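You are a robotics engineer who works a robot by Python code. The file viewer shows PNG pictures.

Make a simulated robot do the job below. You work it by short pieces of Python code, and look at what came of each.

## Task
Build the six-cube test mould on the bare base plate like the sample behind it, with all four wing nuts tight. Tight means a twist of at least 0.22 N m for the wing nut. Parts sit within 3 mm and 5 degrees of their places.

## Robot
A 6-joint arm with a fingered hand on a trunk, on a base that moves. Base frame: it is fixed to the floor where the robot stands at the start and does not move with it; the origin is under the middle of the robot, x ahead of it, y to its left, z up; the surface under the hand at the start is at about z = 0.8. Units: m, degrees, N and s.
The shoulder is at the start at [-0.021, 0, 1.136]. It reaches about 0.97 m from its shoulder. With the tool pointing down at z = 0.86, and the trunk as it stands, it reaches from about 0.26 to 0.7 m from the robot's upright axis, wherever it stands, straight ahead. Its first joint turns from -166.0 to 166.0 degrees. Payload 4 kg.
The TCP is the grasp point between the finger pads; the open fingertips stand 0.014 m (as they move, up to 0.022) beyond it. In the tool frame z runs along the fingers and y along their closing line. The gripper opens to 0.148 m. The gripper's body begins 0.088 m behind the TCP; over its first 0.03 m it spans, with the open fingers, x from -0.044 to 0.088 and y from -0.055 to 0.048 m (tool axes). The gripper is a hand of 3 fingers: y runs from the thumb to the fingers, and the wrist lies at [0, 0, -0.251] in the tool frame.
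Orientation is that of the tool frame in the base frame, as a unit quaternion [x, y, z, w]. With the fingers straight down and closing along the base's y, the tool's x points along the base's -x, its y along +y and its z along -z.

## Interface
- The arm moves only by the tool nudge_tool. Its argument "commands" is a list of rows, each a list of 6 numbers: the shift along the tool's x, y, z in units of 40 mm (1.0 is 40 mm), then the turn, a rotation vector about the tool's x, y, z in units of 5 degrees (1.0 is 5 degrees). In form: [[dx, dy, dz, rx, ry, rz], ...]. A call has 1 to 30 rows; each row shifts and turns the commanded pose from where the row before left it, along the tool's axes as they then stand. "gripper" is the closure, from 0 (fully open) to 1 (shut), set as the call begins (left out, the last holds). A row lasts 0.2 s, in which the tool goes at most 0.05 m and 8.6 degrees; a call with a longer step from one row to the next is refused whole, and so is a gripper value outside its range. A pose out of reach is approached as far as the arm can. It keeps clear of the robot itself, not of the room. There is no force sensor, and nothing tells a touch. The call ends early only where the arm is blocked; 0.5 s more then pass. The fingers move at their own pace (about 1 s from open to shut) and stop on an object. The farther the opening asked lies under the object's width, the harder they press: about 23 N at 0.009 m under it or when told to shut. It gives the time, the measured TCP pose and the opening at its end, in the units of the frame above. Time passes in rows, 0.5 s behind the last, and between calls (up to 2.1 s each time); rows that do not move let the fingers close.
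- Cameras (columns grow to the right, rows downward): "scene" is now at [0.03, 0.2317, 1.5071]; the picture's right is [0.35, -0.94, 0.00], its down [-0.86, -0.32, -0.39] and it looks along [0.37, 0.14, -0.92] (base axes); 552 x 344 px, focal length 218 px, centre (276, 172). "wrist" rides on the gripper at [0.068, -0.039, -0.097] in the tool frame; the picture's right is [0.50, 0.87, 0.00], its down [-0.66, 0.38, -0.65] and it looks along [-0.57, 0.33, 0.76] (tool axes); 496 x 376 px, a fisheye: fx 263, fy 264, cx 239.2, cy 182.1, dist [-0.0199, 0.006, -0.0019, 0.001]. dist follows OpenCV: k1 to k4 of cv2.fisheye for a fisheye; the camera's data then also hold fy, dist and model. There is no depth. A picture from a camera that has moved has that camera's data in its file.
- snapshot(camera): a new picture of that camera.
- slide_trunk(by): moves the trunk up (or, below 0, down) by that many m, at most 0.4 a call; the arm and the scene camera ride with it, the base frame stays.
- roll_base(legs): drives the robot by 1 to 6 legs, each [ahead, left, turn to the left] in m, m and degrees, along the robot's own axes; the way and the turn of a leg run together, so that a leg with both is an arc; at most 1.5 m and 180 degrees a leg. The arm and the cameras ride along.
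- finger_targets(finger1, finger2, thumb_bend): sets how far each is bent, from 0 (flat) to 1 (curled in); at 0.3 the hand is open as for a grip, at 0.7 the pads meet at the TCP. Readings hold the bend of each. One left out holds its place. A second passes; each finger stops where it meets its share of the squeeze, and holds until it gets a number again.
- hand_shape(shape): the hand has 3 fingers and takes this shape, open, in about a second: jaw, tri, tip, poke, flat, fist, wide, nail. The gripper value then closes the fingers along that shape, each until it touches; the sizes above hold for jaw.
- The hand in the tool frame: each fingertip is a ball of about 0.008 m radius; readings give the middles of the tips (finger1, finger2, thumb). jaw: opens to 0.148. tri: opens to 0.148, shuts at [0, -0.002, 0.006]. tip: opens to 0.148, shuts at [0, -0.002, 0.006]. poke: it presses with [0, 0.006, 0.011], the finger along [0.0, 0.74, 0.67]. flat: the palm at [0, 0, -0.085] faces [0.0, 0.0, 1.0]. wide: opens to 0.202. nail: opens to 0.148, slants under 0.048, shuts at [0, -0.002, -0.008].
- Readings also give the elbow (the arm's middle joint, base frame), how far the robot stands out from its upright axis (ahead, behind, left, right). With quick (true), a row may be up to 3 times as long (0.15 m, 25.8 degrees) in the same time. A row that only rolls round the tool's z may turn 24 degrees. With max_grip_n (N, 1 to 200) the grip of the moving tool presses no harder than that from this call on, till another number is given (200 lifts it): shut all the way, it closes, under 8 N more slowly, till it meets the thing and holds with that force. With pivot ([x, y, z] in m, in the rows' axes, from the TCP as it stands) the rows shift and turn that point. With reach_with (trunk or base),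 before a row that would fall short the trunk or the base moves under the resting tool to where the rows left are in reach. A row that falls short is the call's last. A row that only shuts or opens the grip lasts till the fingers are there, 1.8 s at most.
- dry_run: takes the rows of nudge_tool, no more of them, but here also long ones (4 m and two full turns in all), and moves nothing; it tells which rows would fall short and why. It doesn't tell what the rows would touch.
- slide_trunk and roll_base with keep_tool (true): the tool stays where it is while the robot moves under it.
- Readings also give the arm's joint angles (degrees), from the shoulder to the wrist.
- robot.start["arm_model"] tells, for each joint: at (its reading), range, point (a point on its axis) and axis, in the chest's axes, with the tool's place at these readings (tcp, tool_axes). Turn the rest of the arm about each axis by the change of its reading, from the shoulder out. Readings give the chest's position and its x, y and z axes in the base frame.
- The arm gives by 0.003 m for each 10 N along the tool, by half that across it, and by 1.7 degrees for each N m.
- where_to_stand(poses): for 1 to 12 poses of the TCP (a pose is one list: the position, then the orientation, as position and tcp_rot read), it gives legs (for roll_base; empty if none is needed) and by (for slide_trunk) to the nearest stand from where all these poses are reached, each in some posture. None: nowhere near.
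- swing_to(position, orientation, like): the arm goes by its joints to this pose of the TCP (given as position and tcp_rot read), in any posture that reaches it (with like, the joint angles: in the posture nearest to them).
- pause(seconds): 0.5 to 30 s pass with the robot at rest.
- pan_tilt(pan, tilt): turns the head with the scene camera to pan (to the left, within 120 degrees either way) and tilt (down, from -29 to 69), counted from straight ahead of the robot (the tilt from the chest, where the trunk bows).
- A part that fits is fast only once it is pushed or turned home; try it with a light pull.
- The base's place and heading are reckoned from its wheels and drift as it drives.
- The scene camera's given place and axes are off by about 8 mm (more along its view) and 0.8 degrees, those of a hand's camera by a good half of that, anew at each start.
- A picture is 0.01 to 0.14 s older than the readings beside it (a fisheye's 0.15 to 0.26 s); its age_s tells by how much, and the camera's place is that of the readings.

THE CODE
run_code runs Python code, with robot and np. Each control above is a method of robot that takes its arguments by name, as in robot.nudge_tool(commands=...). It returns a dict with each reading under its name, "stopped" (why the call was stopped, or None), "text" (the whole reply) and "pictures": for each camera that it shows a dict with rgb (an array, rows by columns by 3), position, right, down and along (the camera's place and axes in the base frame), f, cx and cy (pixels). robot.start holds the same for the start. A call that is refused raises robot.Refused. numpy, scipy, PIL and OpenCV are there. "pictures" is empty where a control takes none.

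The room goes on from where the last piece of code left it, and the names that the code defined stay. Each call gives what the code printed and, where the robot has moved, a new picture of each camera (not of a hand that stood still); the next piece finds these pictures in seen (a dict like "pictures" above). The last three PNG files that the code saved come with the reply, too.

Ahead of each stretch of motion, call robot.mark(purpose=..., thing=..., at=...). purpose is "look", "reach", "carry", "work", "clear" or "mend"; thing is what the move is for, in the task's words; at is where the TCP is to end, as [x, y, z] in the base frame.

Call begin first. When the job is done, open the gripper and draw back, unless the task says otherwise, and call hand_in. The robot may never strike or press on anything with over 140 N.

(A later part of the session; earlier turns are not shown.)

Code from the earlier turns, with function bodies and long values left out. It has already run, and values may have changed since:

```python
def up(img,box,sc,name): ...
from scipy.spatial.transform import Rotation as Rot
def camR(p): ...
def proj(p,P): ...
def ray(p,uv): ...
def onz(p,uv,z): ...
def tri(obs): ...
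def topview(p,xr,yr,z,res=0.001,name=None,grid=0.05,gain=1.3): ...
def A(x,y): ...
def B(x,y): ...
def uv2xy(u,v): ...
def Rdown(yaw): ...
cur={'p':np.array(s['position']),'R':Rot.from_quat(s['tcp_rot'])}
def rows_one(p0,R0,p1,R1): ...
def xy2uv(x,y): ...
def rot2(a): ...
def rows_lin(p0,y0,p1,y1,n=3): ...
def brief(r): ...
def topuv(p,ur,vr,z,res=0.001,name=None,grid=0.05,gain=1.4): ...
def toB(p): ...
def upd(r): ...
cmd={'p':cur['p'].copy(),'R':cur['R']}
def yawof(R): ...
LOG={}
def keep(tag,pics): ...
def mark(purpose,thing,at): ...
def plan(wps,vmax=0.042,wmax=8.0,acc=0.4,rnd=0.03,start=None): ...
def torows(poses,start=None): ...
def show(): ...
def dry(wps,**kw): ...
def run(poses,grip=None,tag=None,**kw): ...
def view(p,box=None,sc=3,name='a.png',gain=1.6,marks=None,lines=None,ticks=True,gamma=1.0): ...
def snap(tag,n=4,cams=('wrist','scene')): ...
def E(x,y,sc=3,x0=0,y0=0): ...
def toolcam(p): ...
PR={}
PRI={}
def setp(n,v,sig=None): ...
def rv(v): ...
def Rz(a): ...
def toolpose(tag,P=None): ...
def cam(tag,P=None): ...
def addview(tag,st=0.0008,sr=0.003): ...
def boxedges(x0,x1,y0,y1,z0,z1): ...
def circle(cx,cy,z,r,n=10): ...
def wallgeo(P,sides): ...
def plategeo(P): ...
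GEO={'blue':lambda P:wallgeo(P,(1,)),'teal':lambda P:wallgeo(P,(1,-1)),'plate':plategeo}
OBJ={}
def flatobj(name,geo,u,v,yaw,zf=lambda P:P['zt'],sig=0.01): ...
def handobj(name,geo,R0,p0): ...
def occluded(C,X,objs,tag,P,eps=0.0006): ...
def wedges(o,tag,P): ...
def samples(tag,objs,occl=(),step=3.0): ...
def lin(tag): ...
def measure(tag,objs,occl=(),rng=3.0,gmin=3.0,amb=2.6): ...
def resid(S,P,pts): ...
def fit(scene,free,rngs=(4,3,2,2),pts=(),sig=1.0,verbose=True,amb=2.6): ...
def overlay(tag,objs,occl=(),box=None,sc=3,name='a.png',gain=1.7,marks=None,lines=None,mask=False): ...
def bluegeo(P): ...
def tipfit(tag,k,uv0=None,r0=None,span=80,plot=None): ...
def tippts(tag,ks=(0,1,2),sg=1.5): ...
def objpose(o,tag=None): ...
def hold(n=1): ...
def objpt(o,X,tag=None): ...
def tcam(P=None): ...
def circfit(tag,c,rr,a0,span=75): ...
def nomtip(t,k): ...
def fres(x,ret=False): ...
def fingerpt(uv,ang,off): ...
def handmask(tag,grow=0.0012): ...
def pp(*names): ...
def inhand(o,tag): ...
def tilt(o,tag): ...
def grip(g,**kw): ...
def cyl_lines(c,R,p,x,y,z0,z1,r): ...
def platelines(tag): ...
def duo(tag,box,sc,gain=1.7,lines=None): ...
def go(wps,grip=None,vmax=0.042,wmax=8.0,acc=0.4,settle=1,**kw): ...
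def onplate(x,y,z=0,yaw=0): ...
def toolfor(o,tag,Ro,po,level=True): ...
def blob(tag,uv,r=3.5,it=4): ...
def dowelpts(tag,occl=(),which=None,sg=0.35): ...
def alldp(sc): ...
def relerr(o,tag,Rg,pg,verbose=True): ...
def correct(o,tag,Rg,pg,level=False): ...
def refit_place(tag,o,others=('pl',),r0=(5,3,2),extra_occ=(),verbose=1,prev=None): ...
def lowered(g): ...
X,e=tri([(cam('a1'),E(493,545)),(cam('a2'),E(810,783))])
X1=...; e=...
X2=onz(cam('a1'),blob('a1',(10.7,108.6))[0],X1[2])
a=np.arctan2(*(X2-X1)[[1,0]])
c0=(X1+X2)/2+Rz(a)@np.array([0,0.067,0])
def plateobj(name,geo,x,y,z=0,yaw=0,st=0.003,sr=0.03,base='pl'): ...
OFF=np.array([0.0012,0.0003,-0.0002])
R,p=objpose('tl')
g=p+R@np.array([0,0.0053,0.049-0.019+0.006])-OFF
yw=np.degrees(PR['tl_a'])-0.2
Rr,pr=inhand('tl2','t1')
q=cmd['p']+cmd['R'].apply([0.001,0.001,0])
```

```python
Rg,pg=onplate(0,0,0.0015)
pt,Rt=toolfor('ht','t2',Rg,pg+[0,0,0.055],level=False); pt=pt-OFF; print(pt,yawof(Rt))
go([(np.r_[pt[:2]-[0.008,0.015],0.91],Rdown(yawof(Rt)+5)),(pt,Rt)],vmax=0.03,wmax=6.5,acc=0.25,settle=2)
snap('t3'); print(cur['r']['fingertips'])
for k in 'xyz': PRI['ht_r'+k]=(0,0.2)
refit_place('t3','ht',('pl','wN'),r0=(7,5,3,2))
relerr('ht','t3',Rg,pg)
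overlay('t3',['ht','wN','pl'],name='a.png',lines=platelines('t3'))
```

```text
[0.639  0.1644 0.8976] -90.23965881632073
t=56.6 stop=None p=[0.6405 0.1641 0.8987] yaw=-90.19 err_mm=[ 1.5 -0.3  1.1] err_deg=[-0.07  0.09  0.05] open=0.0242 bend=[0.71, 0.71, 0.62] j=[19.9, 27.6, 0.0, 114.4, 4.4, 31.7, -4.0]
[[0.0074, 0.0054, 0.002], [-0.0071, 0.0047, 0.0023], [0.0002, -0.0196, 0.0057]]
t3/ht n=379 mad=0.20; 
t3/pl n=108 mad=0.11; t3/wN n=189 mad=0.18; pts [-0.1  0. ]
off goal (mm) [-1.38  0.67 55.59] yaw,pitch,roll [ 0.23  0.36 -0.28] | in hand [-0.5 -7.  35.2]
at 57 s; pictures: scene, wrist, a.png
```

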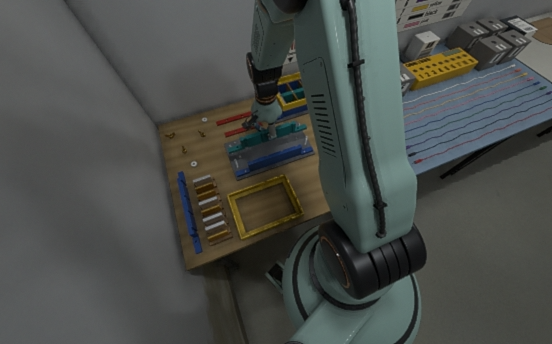

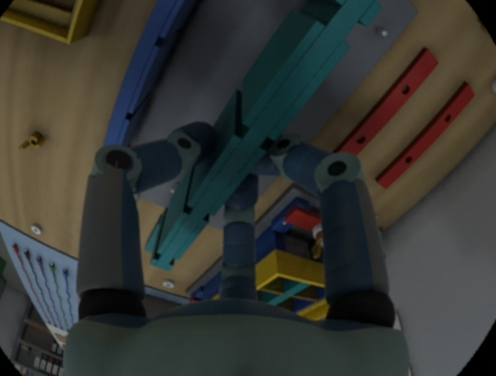

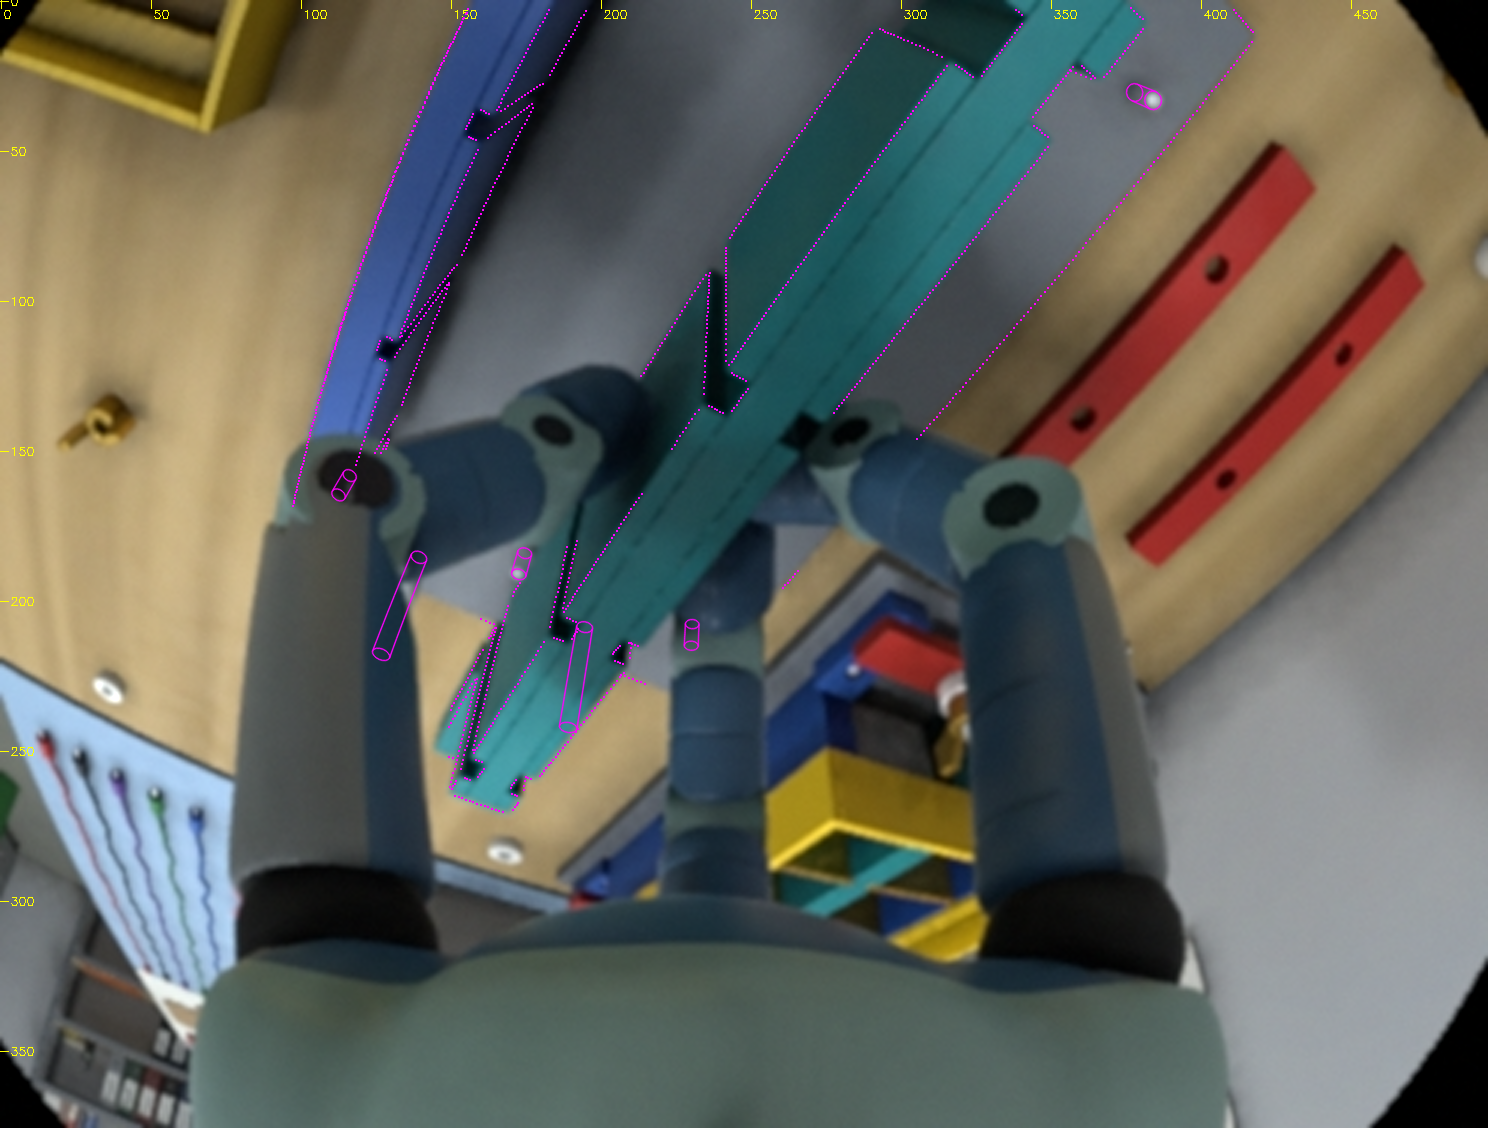

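```python
Rg,pg=onplate(-0.0003,0,0.0015)
pt,Rt=correct('ht','t3',Rg,pg+[0,0,0.014])
go([(pt,Rt)],vmax=0.014,acc=0.35,settle=3)
snap('t4'); print(cur['r']['fingertips'])
refit_place('t4','ht',('pl','wN'),r0=(5,3,2),prev='t3')
relerr('ht','t4',Rg,pg)
overlay('t4',['ht','wN','pl'],name='a.png',lines=platelines('t4'))
```

```text
t=58.3 stop=None p=[0.6385 0.1636 0.8568] yaw=-90.19 err_mm=[0.3 0.3 0.8] err_deg=[-0.07  0.09  0.28] open=0.0242 bend=[0.71, 0.71, 0.62] j=[19.8, 33.0, 0.0, 114.4, 5.1, 26.3, -4.8]
[[0.0074, 0.0054, 0.002], [-0.0066, 0.0056, 0.0017], [0.0002, -0.0196, 0.0057]]
t4/ht n=376 mad=0.19; 
t4/pl n=83 mad=0.13; t4/wN n=231 mad=0.22; pts [-0.2  0. ]
off goal (mm) [ 0.47 -0.81 13.  ] yaw,pitch,roll [ 0.16  0.36 -0.54] | in hand [-0.4 -7.1 35.3]
at 58 s; pictures: scene, wrist, a.png
```

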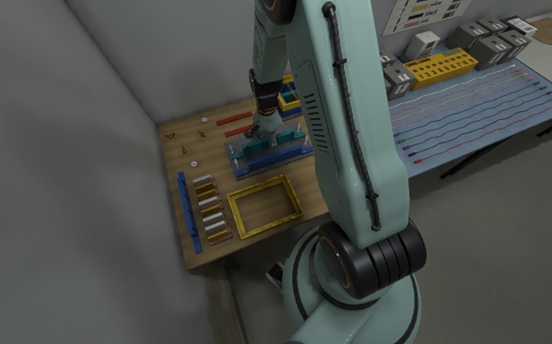

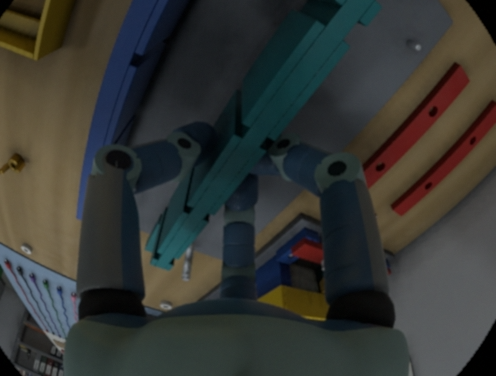

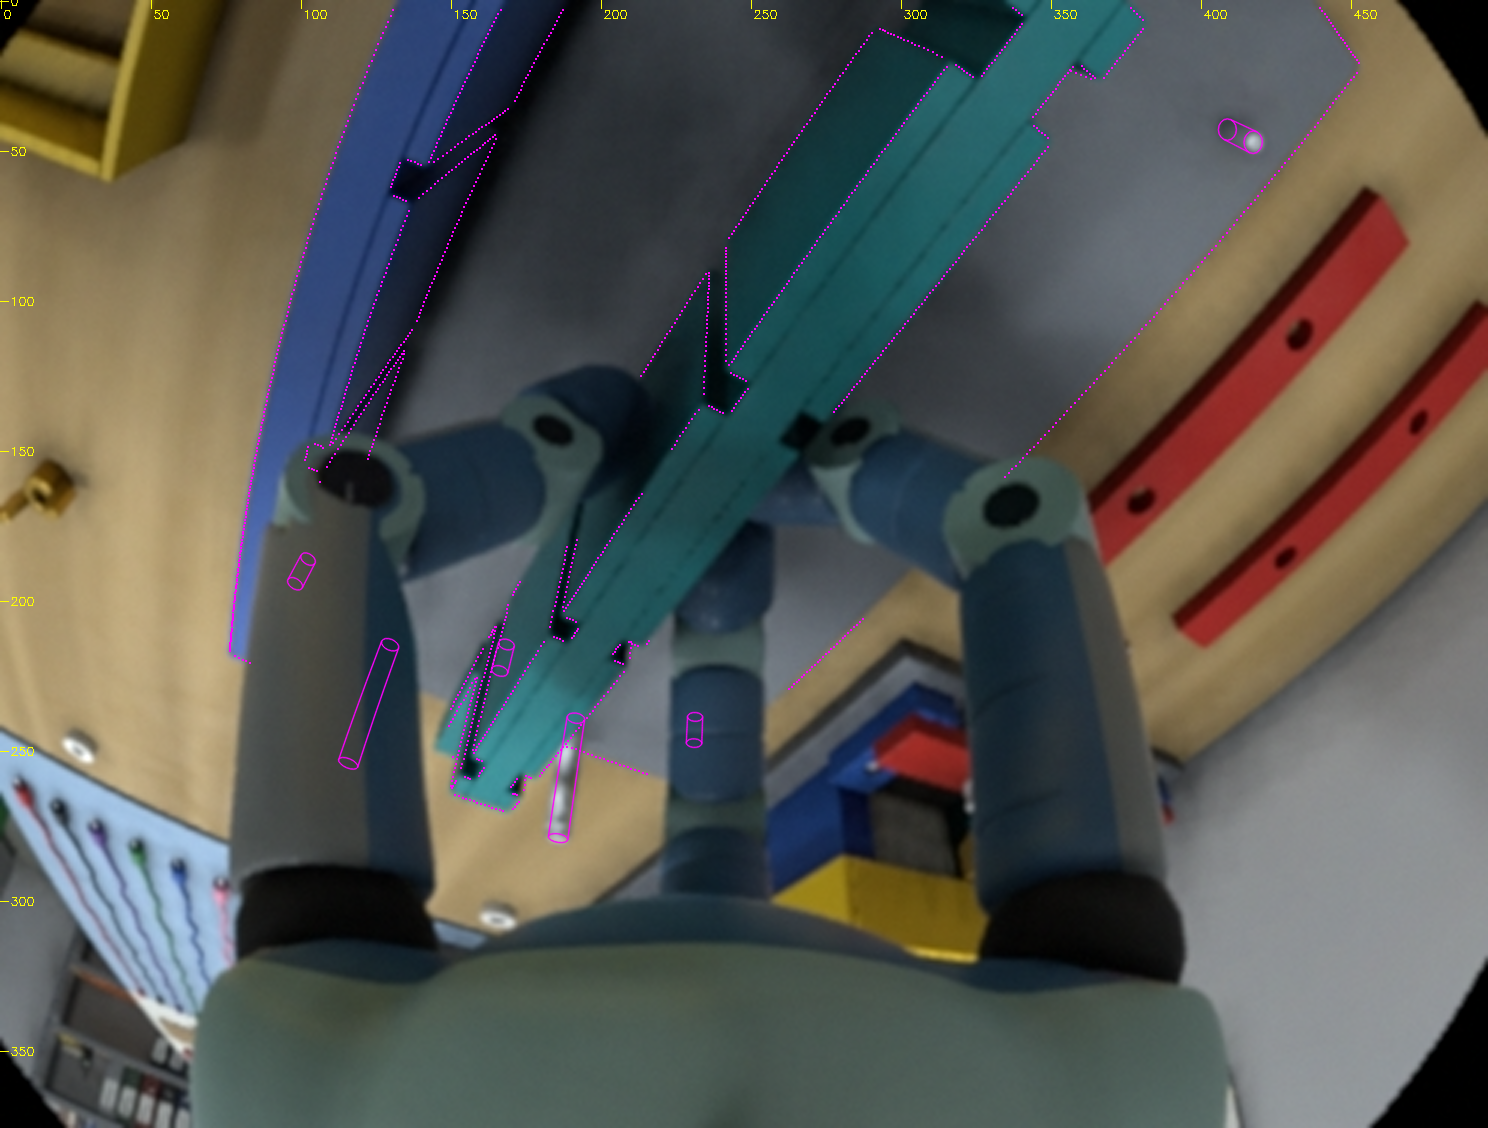

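```python
pt,Rt=correct('ht','t4',Rg,pg-[0,0,0.003])
mark('carry','teal middle wall',pt)
top=np.r_[pt[:2],cmd['p'][2]-0.001]
run([(top,Rt)]*2+plan([(pt,Rt)],vmax=0.003,acc=0.5,start=(top,Rt))+[(pt,Rt)]*2)
snap('t5'); print(cur['r']['fingertips'])
refit_place('t5','ht',('pl','wN'),r0=(5,3,2))
relerr('ht','t5',Rg,pg)
overlay('t5',['ht','wN','pl'],name='a.png',lines=platelines('t5'))
view(LOG['t5']['scene'],(215,110,335,190),10,'b.png');
```

```text
t=60.6 stop=None p=[0.6404 0.1639 0.8431] yaw=-90.77 err_mm=[1.2 0.2 3.1] err_deg=[-0.16  0.02 -0.14] open=0.0244 bend=[0.71, 0.71, 0.62] j=[19.6, 34.8, 0.0, 114.0, 5.3, 24.8, -4.3]
[[0.0071, 0.0051, 0.002], [-0.007, 0.0049, 0.002], [-0.0007, -0.0207, 0.0052]]
t5/ht n=382 mad=0.17; 
t5/pl n=75 mad=0.14; t5/wN n=247 mad=0.21; pts [-0.2  0. ]
off goal (mm) [-0.25 -0.23  0.31] yaw,pitch,roll [-0.18 -0.15 -0.42] | in hand [-0.7 -7.3 35. ]
at 61 s; pictures: scene, wrist, a.png, b.png
```

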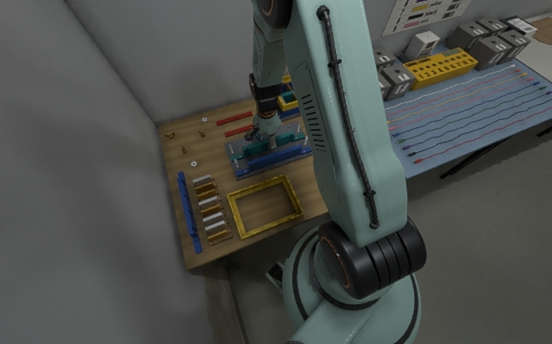

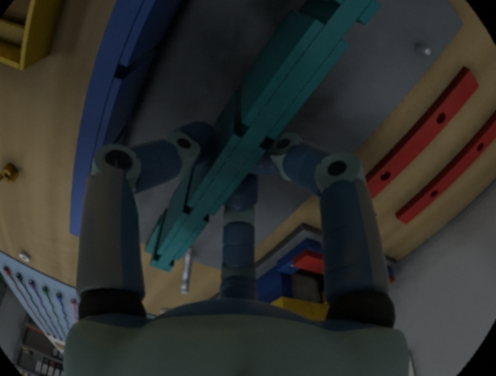

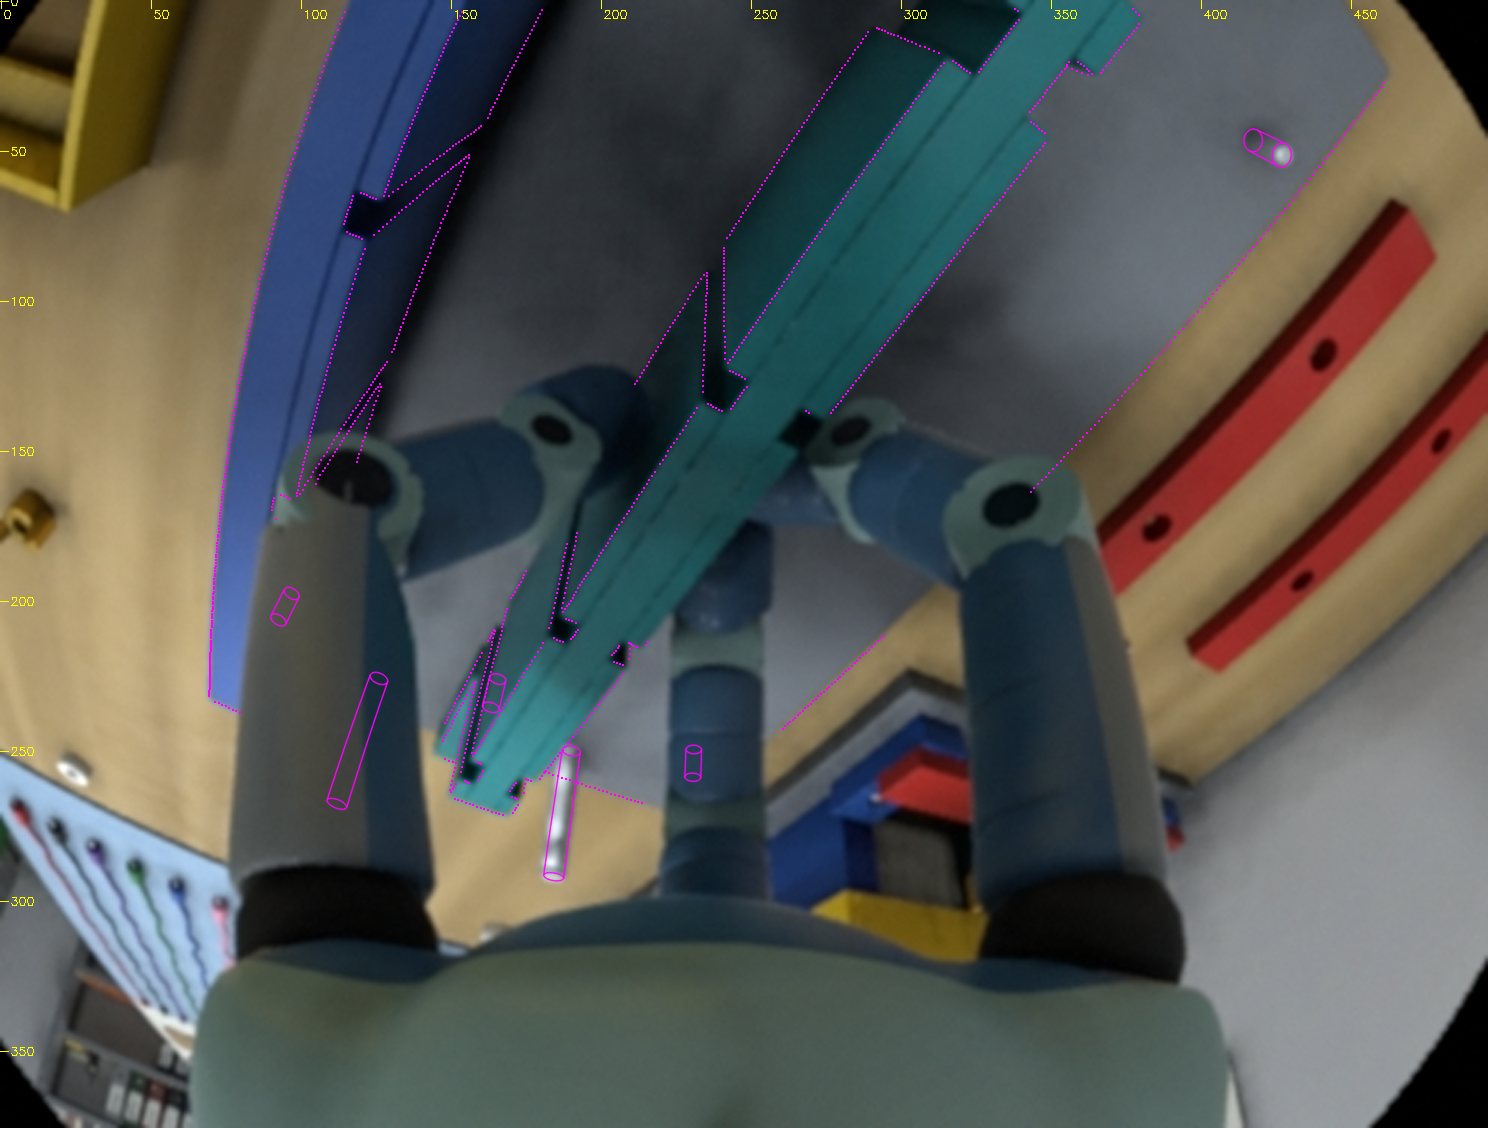

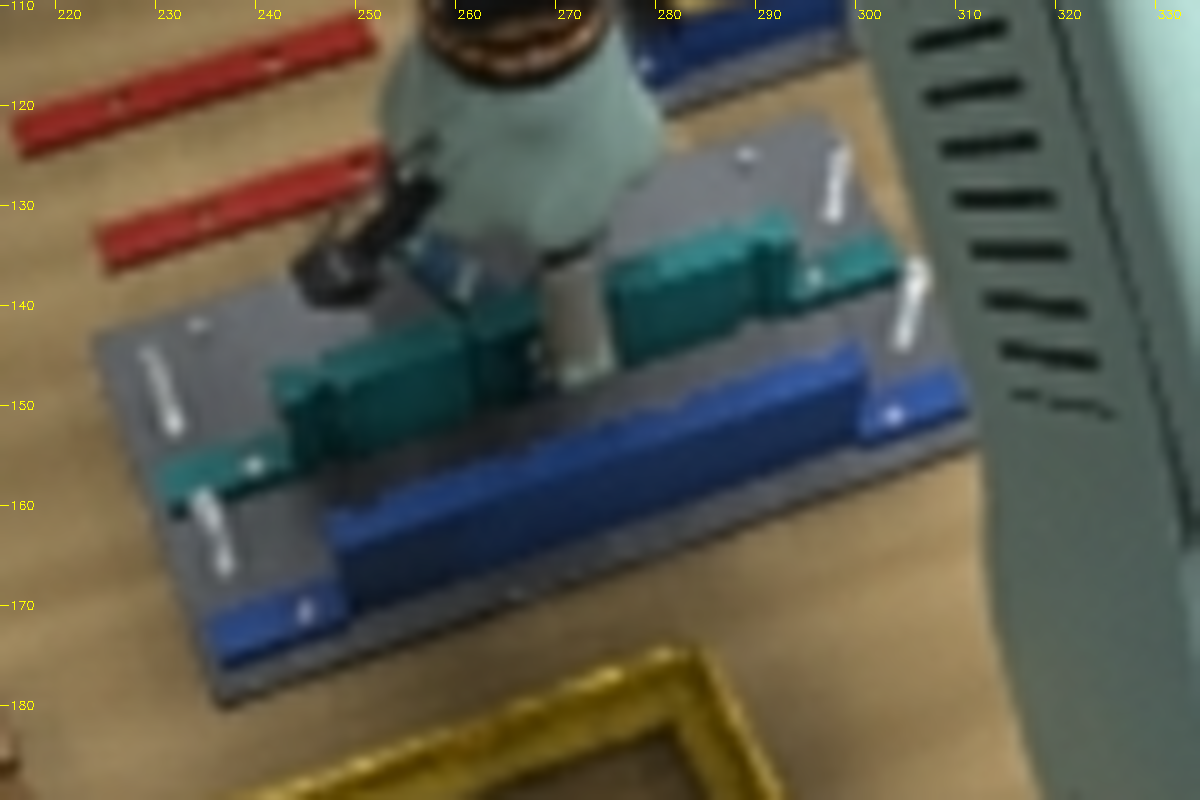

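```python
mark('clear','teal middle wall',cmd['p']+[0,0,0.06])
p0=cmd['p'].copy()
run([(p0+[0,0,0.002],cmd['R'])]+[(p0+[0,0,0.003],cmd['R'])]*2,grip=0.69)
plateobj('wM','teal',-0.0005,-0.0002,0.0018)
mark('reach','left blue side wall',[0.50,0.52,0.835])
go([(p0+[0,0,0.05],cmd['R']),(p0+[-0.02,0.04,0.085],Rdown(-75)),([0.50,0.42,0.945],Rdown(0))],grip=0.66,settle=2)
snap('l1'); addview('l1',0.0012)
view(LOG['l1']['wrist'],sc=3,name='a.png');
topview(cam('l1'),(0.3,0.95),(0.25,0.65),PR['zt'],0.0006,'b.png',gain=1.7);
```

```text
t=61.7 stop=None p=[0.6393 0.1638 0.845 ] yaw=-90.77 err_mm=[0.2 0.1 2. ] err_deg=[-0.14  0.18 -0.14] open=0.0483 bend=[0.58, 0.58, 0.57] j=[19.6, 34.8, 0.0, 113.9, 5.3, 25.0, -4.3]
t=65.2 stop=None p=[0.5008 0.4198 0.9451] yaw=0.02 err_mm=[ 0.8 -0.2  0.1] err_deg=[-0.19  0.37  0.02] open=0.0500 bend=[0.57, 0.57, 0.57] j=[-19.8, 16.9, 0.0, 123.2, -4.2, 33.7, -47.5]
at 65 s; pictures: scene, wrist, a.png, b.png
```

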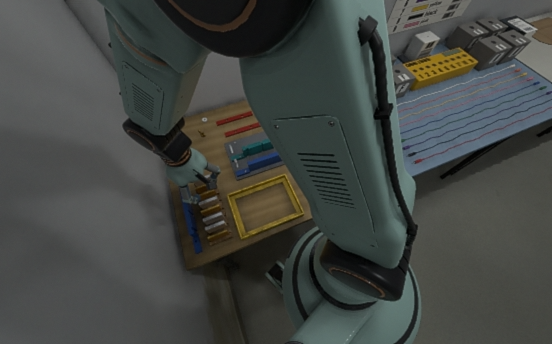

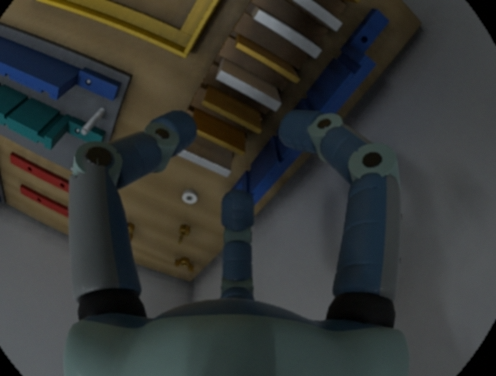

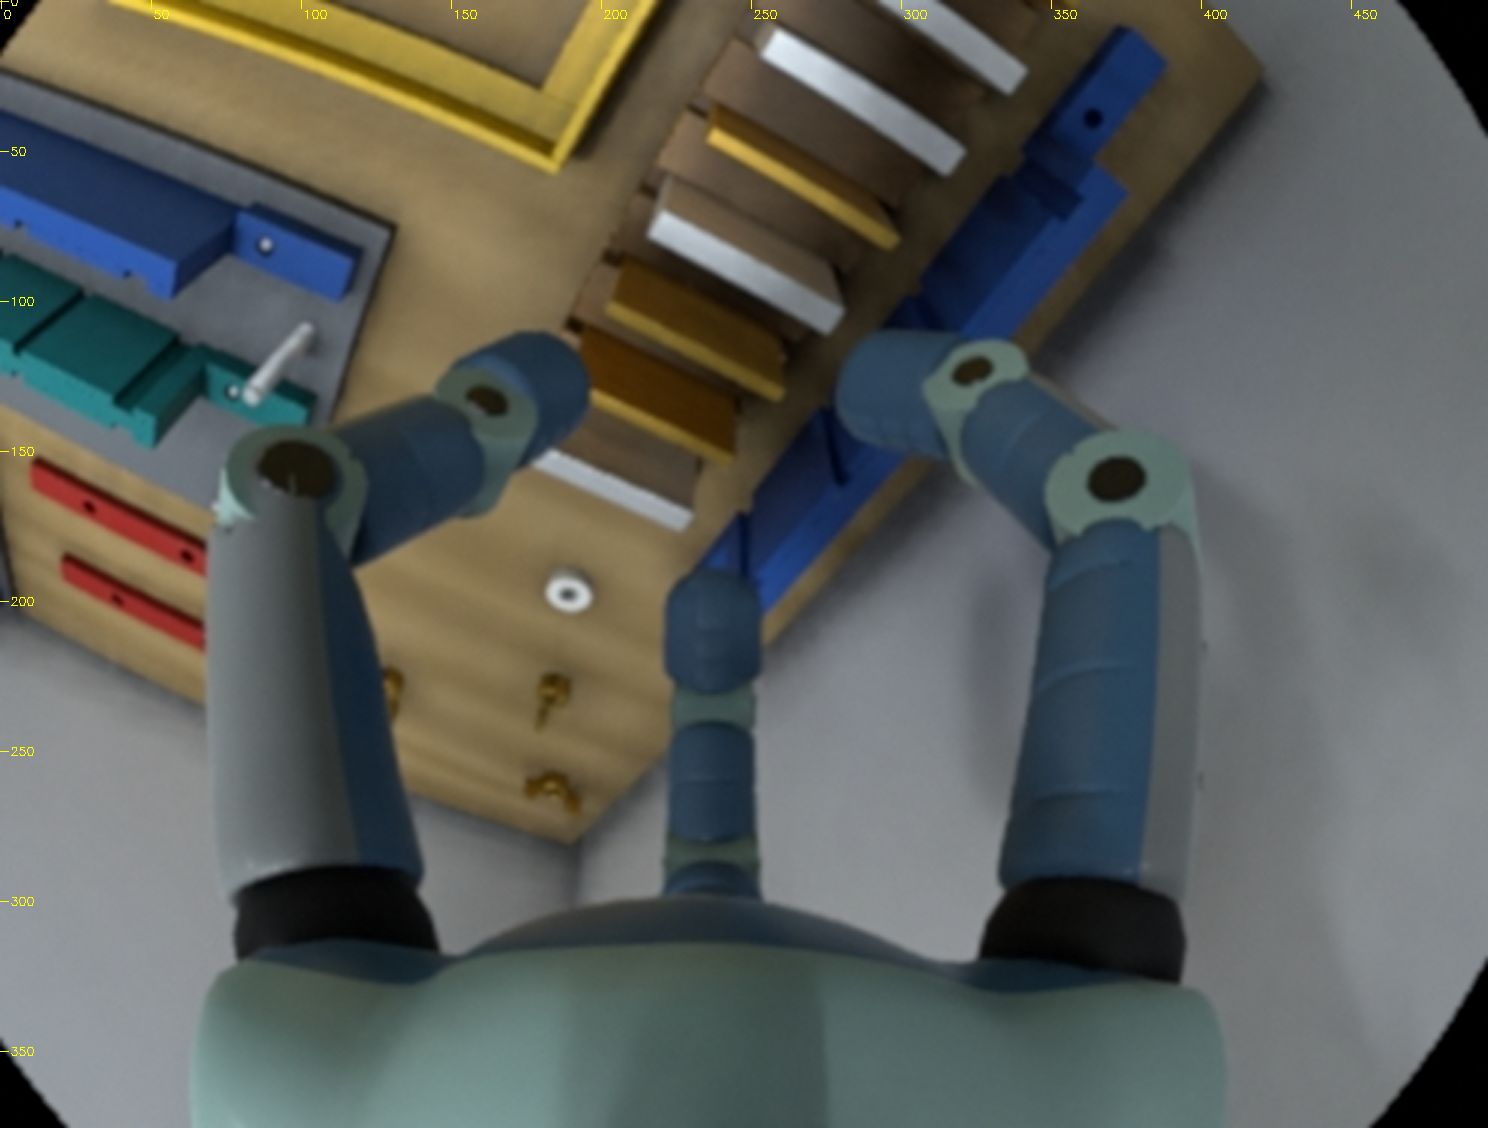

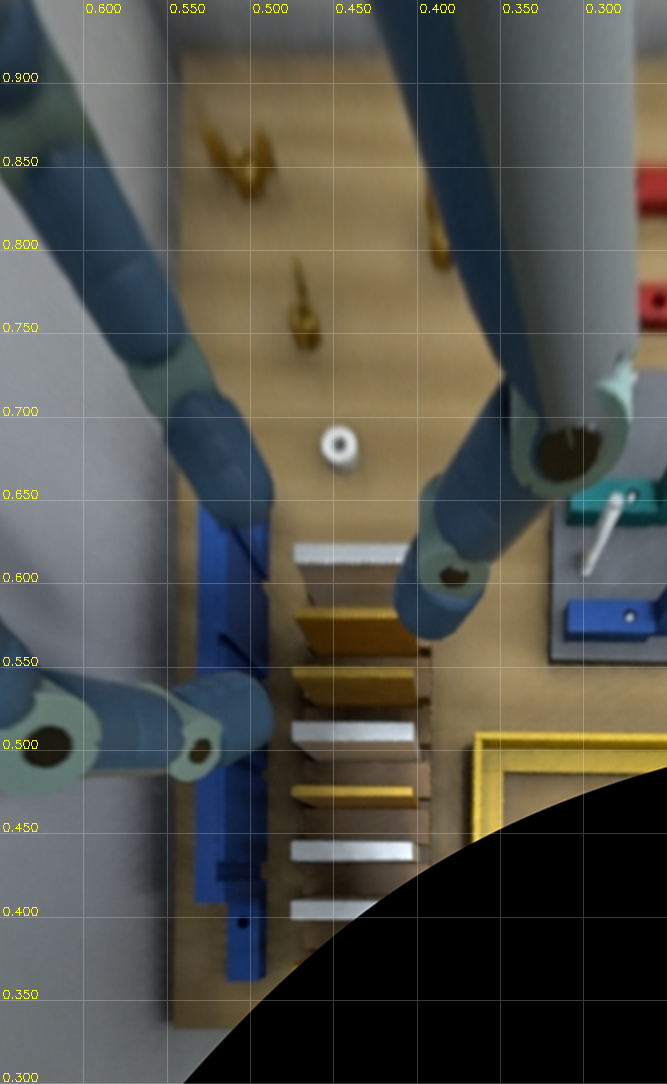

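```python
fit({'l1':(['pl','wN','wM'],[])},['l1_'],rngs=(4,3,2),verbose=1)
l1=cam('l1')
print('corner',[onz(l1,E(*q),PR['zt']).round(4) for q in((1265,75),(1130,225),(770,637),(572,843),(205,705))])
# room corner line
A_=[];b_=[]
for t,q in(('l1',E(580,880)),('s3',E(740,700)),('a1',E(851,912)),('q1',E(1465,640))):
    c=cam(t); d=ray(c,q); n=np.array([-d[1],d[0]]); n/=np.linalg.norm(n); A_.append(n); b_.append(n@c['position'][:2])
print('room corner',np.linalg.lstsq(np.array(A_[:3]),np.array(b_[:3]),rcond=None)[0])
print(tri([(l1,E(693,515)),(cam('s3'),E(1041,441))]), tri([(l1,E(682,531)),(cam('s3'),E(1029,448))]),tri([(l1,E(846,312)),(cam('a1'),E(1291,637))]))
view(l1,(160,0,400,200),6,'a.png',gain=2);
view(cam('t1'),(430,230,496,320),10,'b.png',gain=2.2);
view(cam('t2'),(410,190,496,290),10,'c.png',gain=2.2);
```

```text
l1/pl n=132 mad=0.20; l1/wN n=143 mad=0.12; l1/wM n=171 mad=0.17; 
corner [array([0.3358, 0.5477, 0.7977]), array([0.4184, 0.5422, 0.7977]), array([0.6622, 0.5413, 0.7977]), array([0.9179, 0.5404, 0.7977]), array([0.9164, 0.267 , 0.7977])]
room corner [0.9293 0.5533]
(array([0.5749, 0.4531, 0.8526]), [array([-0.1457, -0.3841]), array([0.0153, 0.193 ])]) (array([0.5849, 0.4544, 0.8502]), [array([-0.0274, -0.0709]), array([0.0033, 0.0365])]) (array([0.4896, 0.454 , 0.855 ]), [array([ 0.1516, -0.4018]), array([-0.1134,  0.1804])])
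at 65 s; pictures: a.png, b.png, c.png
```

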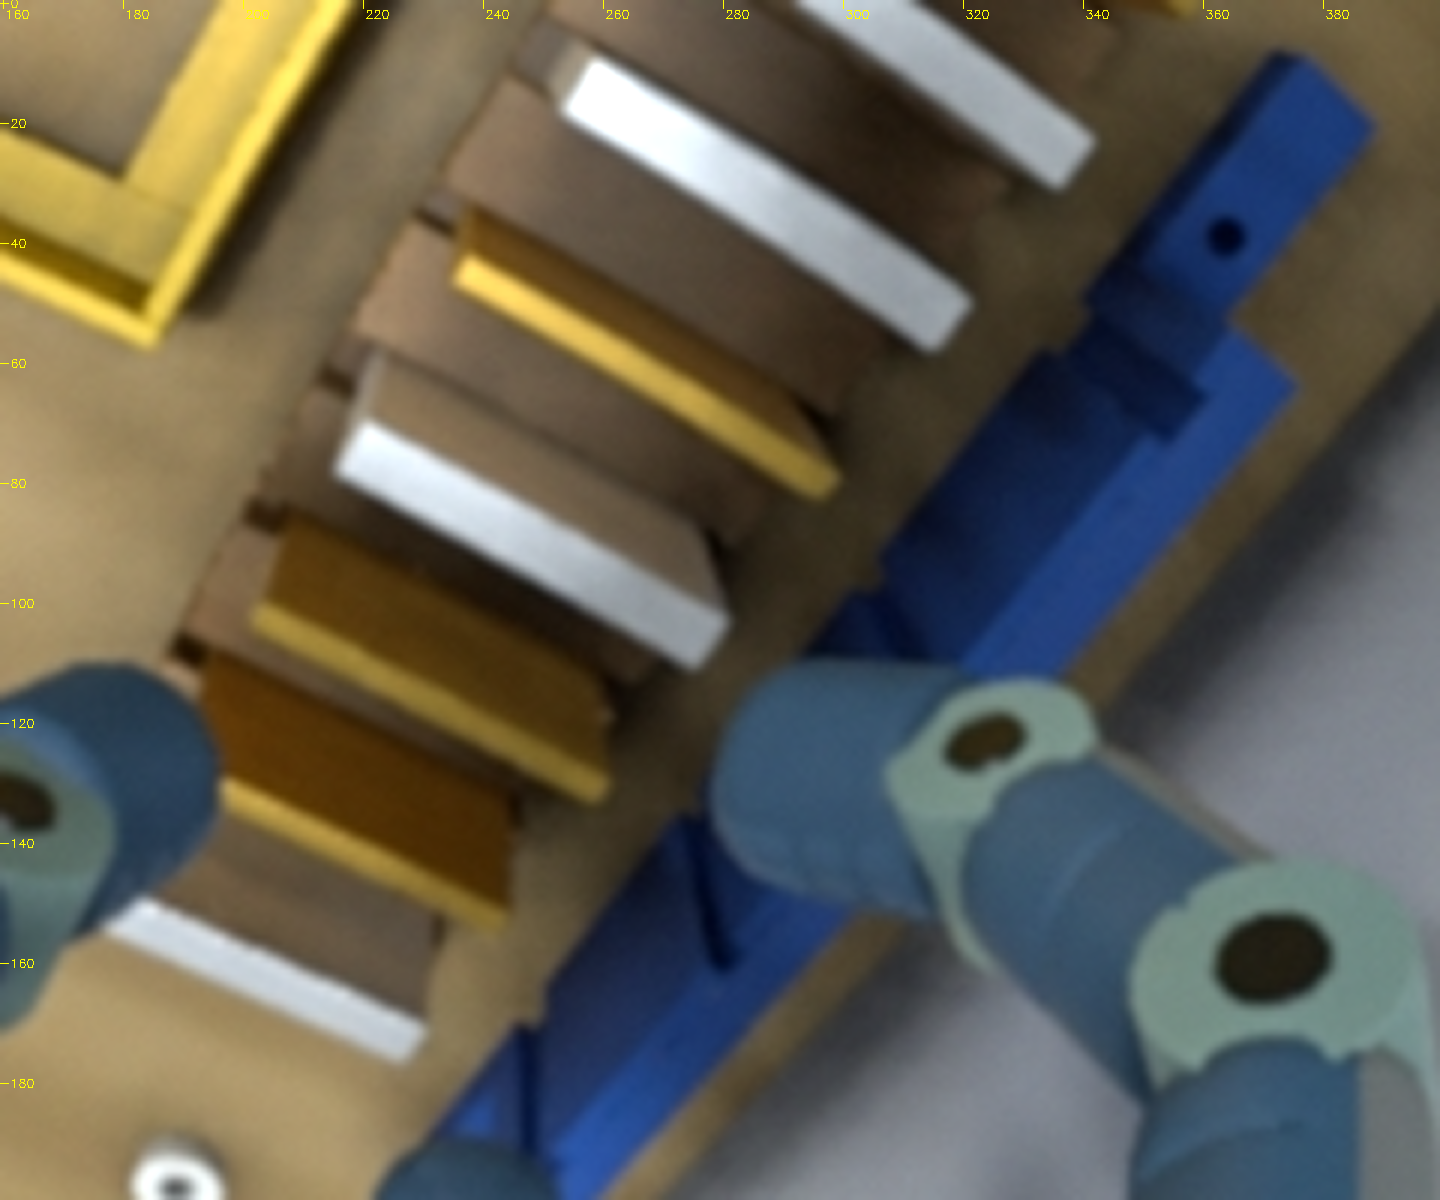

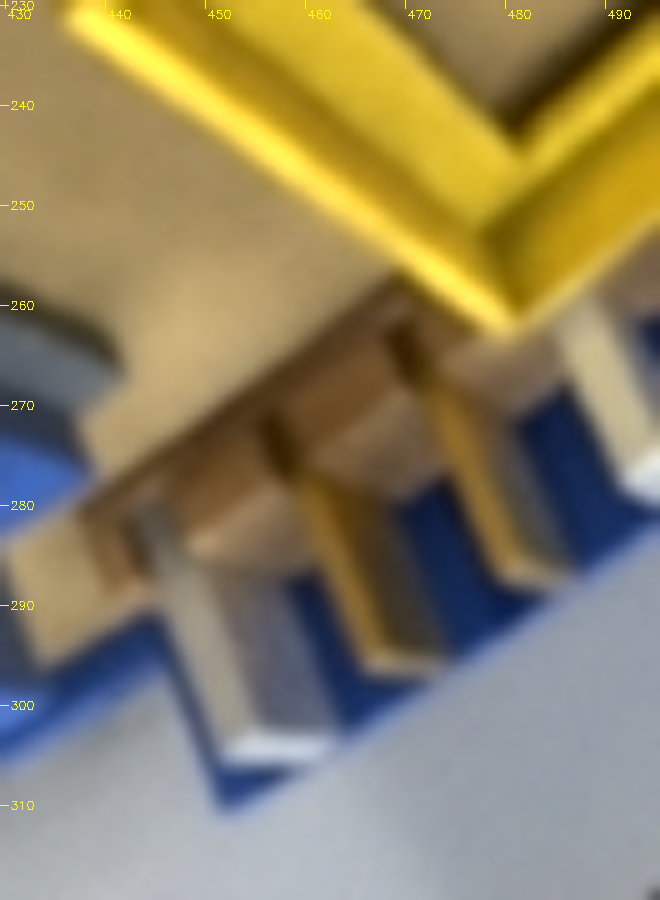

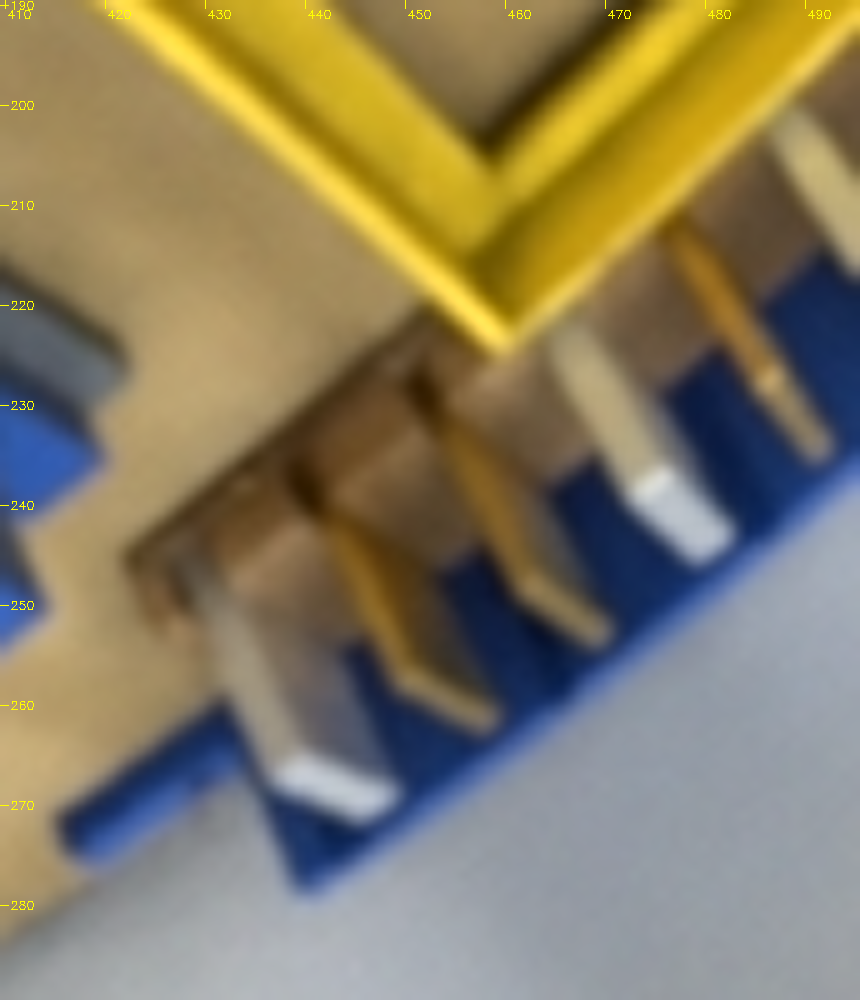

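```python
for n,v in dict(pw=0.0565,ph=0.049,tg=0.008,to=0.004).items(): setp(n,v,0.002)
setp('ztop',0.853,0.005)
def slab(tk,full=True):
    # origin: middle of the top face; x along the width, y across the thickness
    def f(P):
        w,t=P['pw']/2,P[tk]/2; h=P['ph'] if full else 0.026
        e=boxedges(-w,w,-t,t,-h,0)
        if not full: e=[x for x in e if not(x[0][2]<-0.01 and x[1][2]<-0.01)]
        return np.array(e,float),np.array([(-w,w,-t,t,-P['ph'],0)],float)
    return f
GEO.update({'greyR':slab('tg',False),'orgR':slab('to',False),'grey':slab('tg'),'org':slab('to')})
kinds={1:'org',2:'grey',3:'grey',4:'org',5:'grey',6:'org',7:'org',8:'grey'}
tops={2:E(1097,141,6,160,0),3:E(974,302,6,160,0),4:E(842,477,6,160,0),5:E(733,624,6,160,0),6:E(611,781,6,160,0),7:E(511,911,6,160,0),8:E(428,1026,6,160,0)}
for k in range(1,9):
    if k==1: u,v=0.38,0.425
    else:
        X=onz(l1,tops[k],0.853); u=X[0]+(0.004 if kinds[k]=='grey' else 0.002); v=X[1]-0.028
    flatobj('r%d'%k,kinds[k]+'R',u,v,-90.3,zf=lambda P:P['ztop']); print(k,round(u,4),round(v,4))
h=onz(l1,E(1226,237,6,160,0),PR['zt']+PR['hf']); print(h)
flatobj('bL','blue',h[0]+0.114,h[1]-0.001,179.7)
RP=['r%d'%k for k in range(1,9)]
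scR={'l1':(RP[1:]+['bL'],[]),'a1':(RP,[]),'s3':(RP[4:],[]),'t2':(RP[3:],[]),'t1':(RP[5:],[])}
fit({'l1':scR['l1']},[o+'_' for o in RP[1:]]+['bL_'],rngs=(3,2),verbose=1)
fit(scR,[o+'_' for o in RP]+['bL_','ztop','pw','tg','to'],rngs=(3,2,1.5))
overlay('l1',RP+['bL'],box=(160,0,400,200),sc=6,name='a.png'); overlay('a1',RP,box=(390,110,496,250),sc=8,name='b.png')
```

```text
1 0.38 0.425
2 0.4101 0.4273
3 0.4381 0.4271
4 0.4663 0.4269
5 0.4944 0.4269
6 0.5226 0.426
7 0.5498 0.4252
8 0.578 0.4251
[0.3991 0.4992 0.8086]
l1/r2 n=35 mad=0.49; l1/r3 n=58 mad=0.43; l1/r4 n=54 mad=0.24; l1/r5 n=59 mad=0.48; l1/r6 n=55 mad=0.46; l1/r7 n=41 mad=0.33; l1/r8 n=38 mad=0.46; l1/bL n=248 mad=0.17; 
l1/r2 n=35 mad=0.09; l1/r3 n=58 mad=0.14; l1/r4 n=56 mad=0.18; l1/r5 n=60 mad=0.13; l1/r6 n=55 mad=0.14; l1/r7 n=40 mad=0.07; l1/r8 n=38 mad=0.06; l1/bL n=246 mad=0.17; a1/r1 n=19 mad=0.13; a1/r2 n=25 mad=0.20; a1/r3 n=26 mad=0.37; a1/r4 n=23 mad=0.43; a1/r5 n=11 mad=0.64; s3/r6 n=17 mad=0.29; s3/r7 n=20 mad=0.30; s3/r8 n=22 mad=0.14; t2/r4 n=18 mad=0.40; t2/r5 n=18 mad=0.23; t2/r6 n=16 mad=0.38; t2/r7 n=18 mad=0.29; t2/r8 n=18 mad=0.16; t1/r6 n=15 mad=0.35; t1/r7 n=16 mad=0.26; t1/r8 n=17 mad=0.12; 
pw=56.89(0.46), tg=9.06(0.15), to=4.75(0.18), ztop=853.10(0.43), r1_u=381.74(2.25), r1_v=425.35(9.02), r1_a=-89.43(1.51), r2_u=410.19(0.18), r2_v=426.69(0.53), r2_a=-90.90(0.68), r3_u=438.24(0.12), r3_v=426.41(0.34), r3_a=-90.51(0.43), r4_u=466.36(0.15), r4_v=426.20(0.77), r4_a=-90.87(0.47), r5_u=494.56(0.19), r5_v=425.85(0.50), r5_a=-90.34(0.47), r6_u=522.50(0.24), r6_v=425.73(0.56), r6_a=-90.73(0.52), r7_u=550.30(0.31), r7_v=425.18(0.61), r7_a=-90.55(0.73), r8_u=578.36(0.30), r8_v=424.76(0.63), r8_a=-90.45(0.61), bL_u=512.95(0.26), bL_v=497.00(0.12), bL_a=179.39(0.08)
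at 65 s; pictures: a.png, b.png
```

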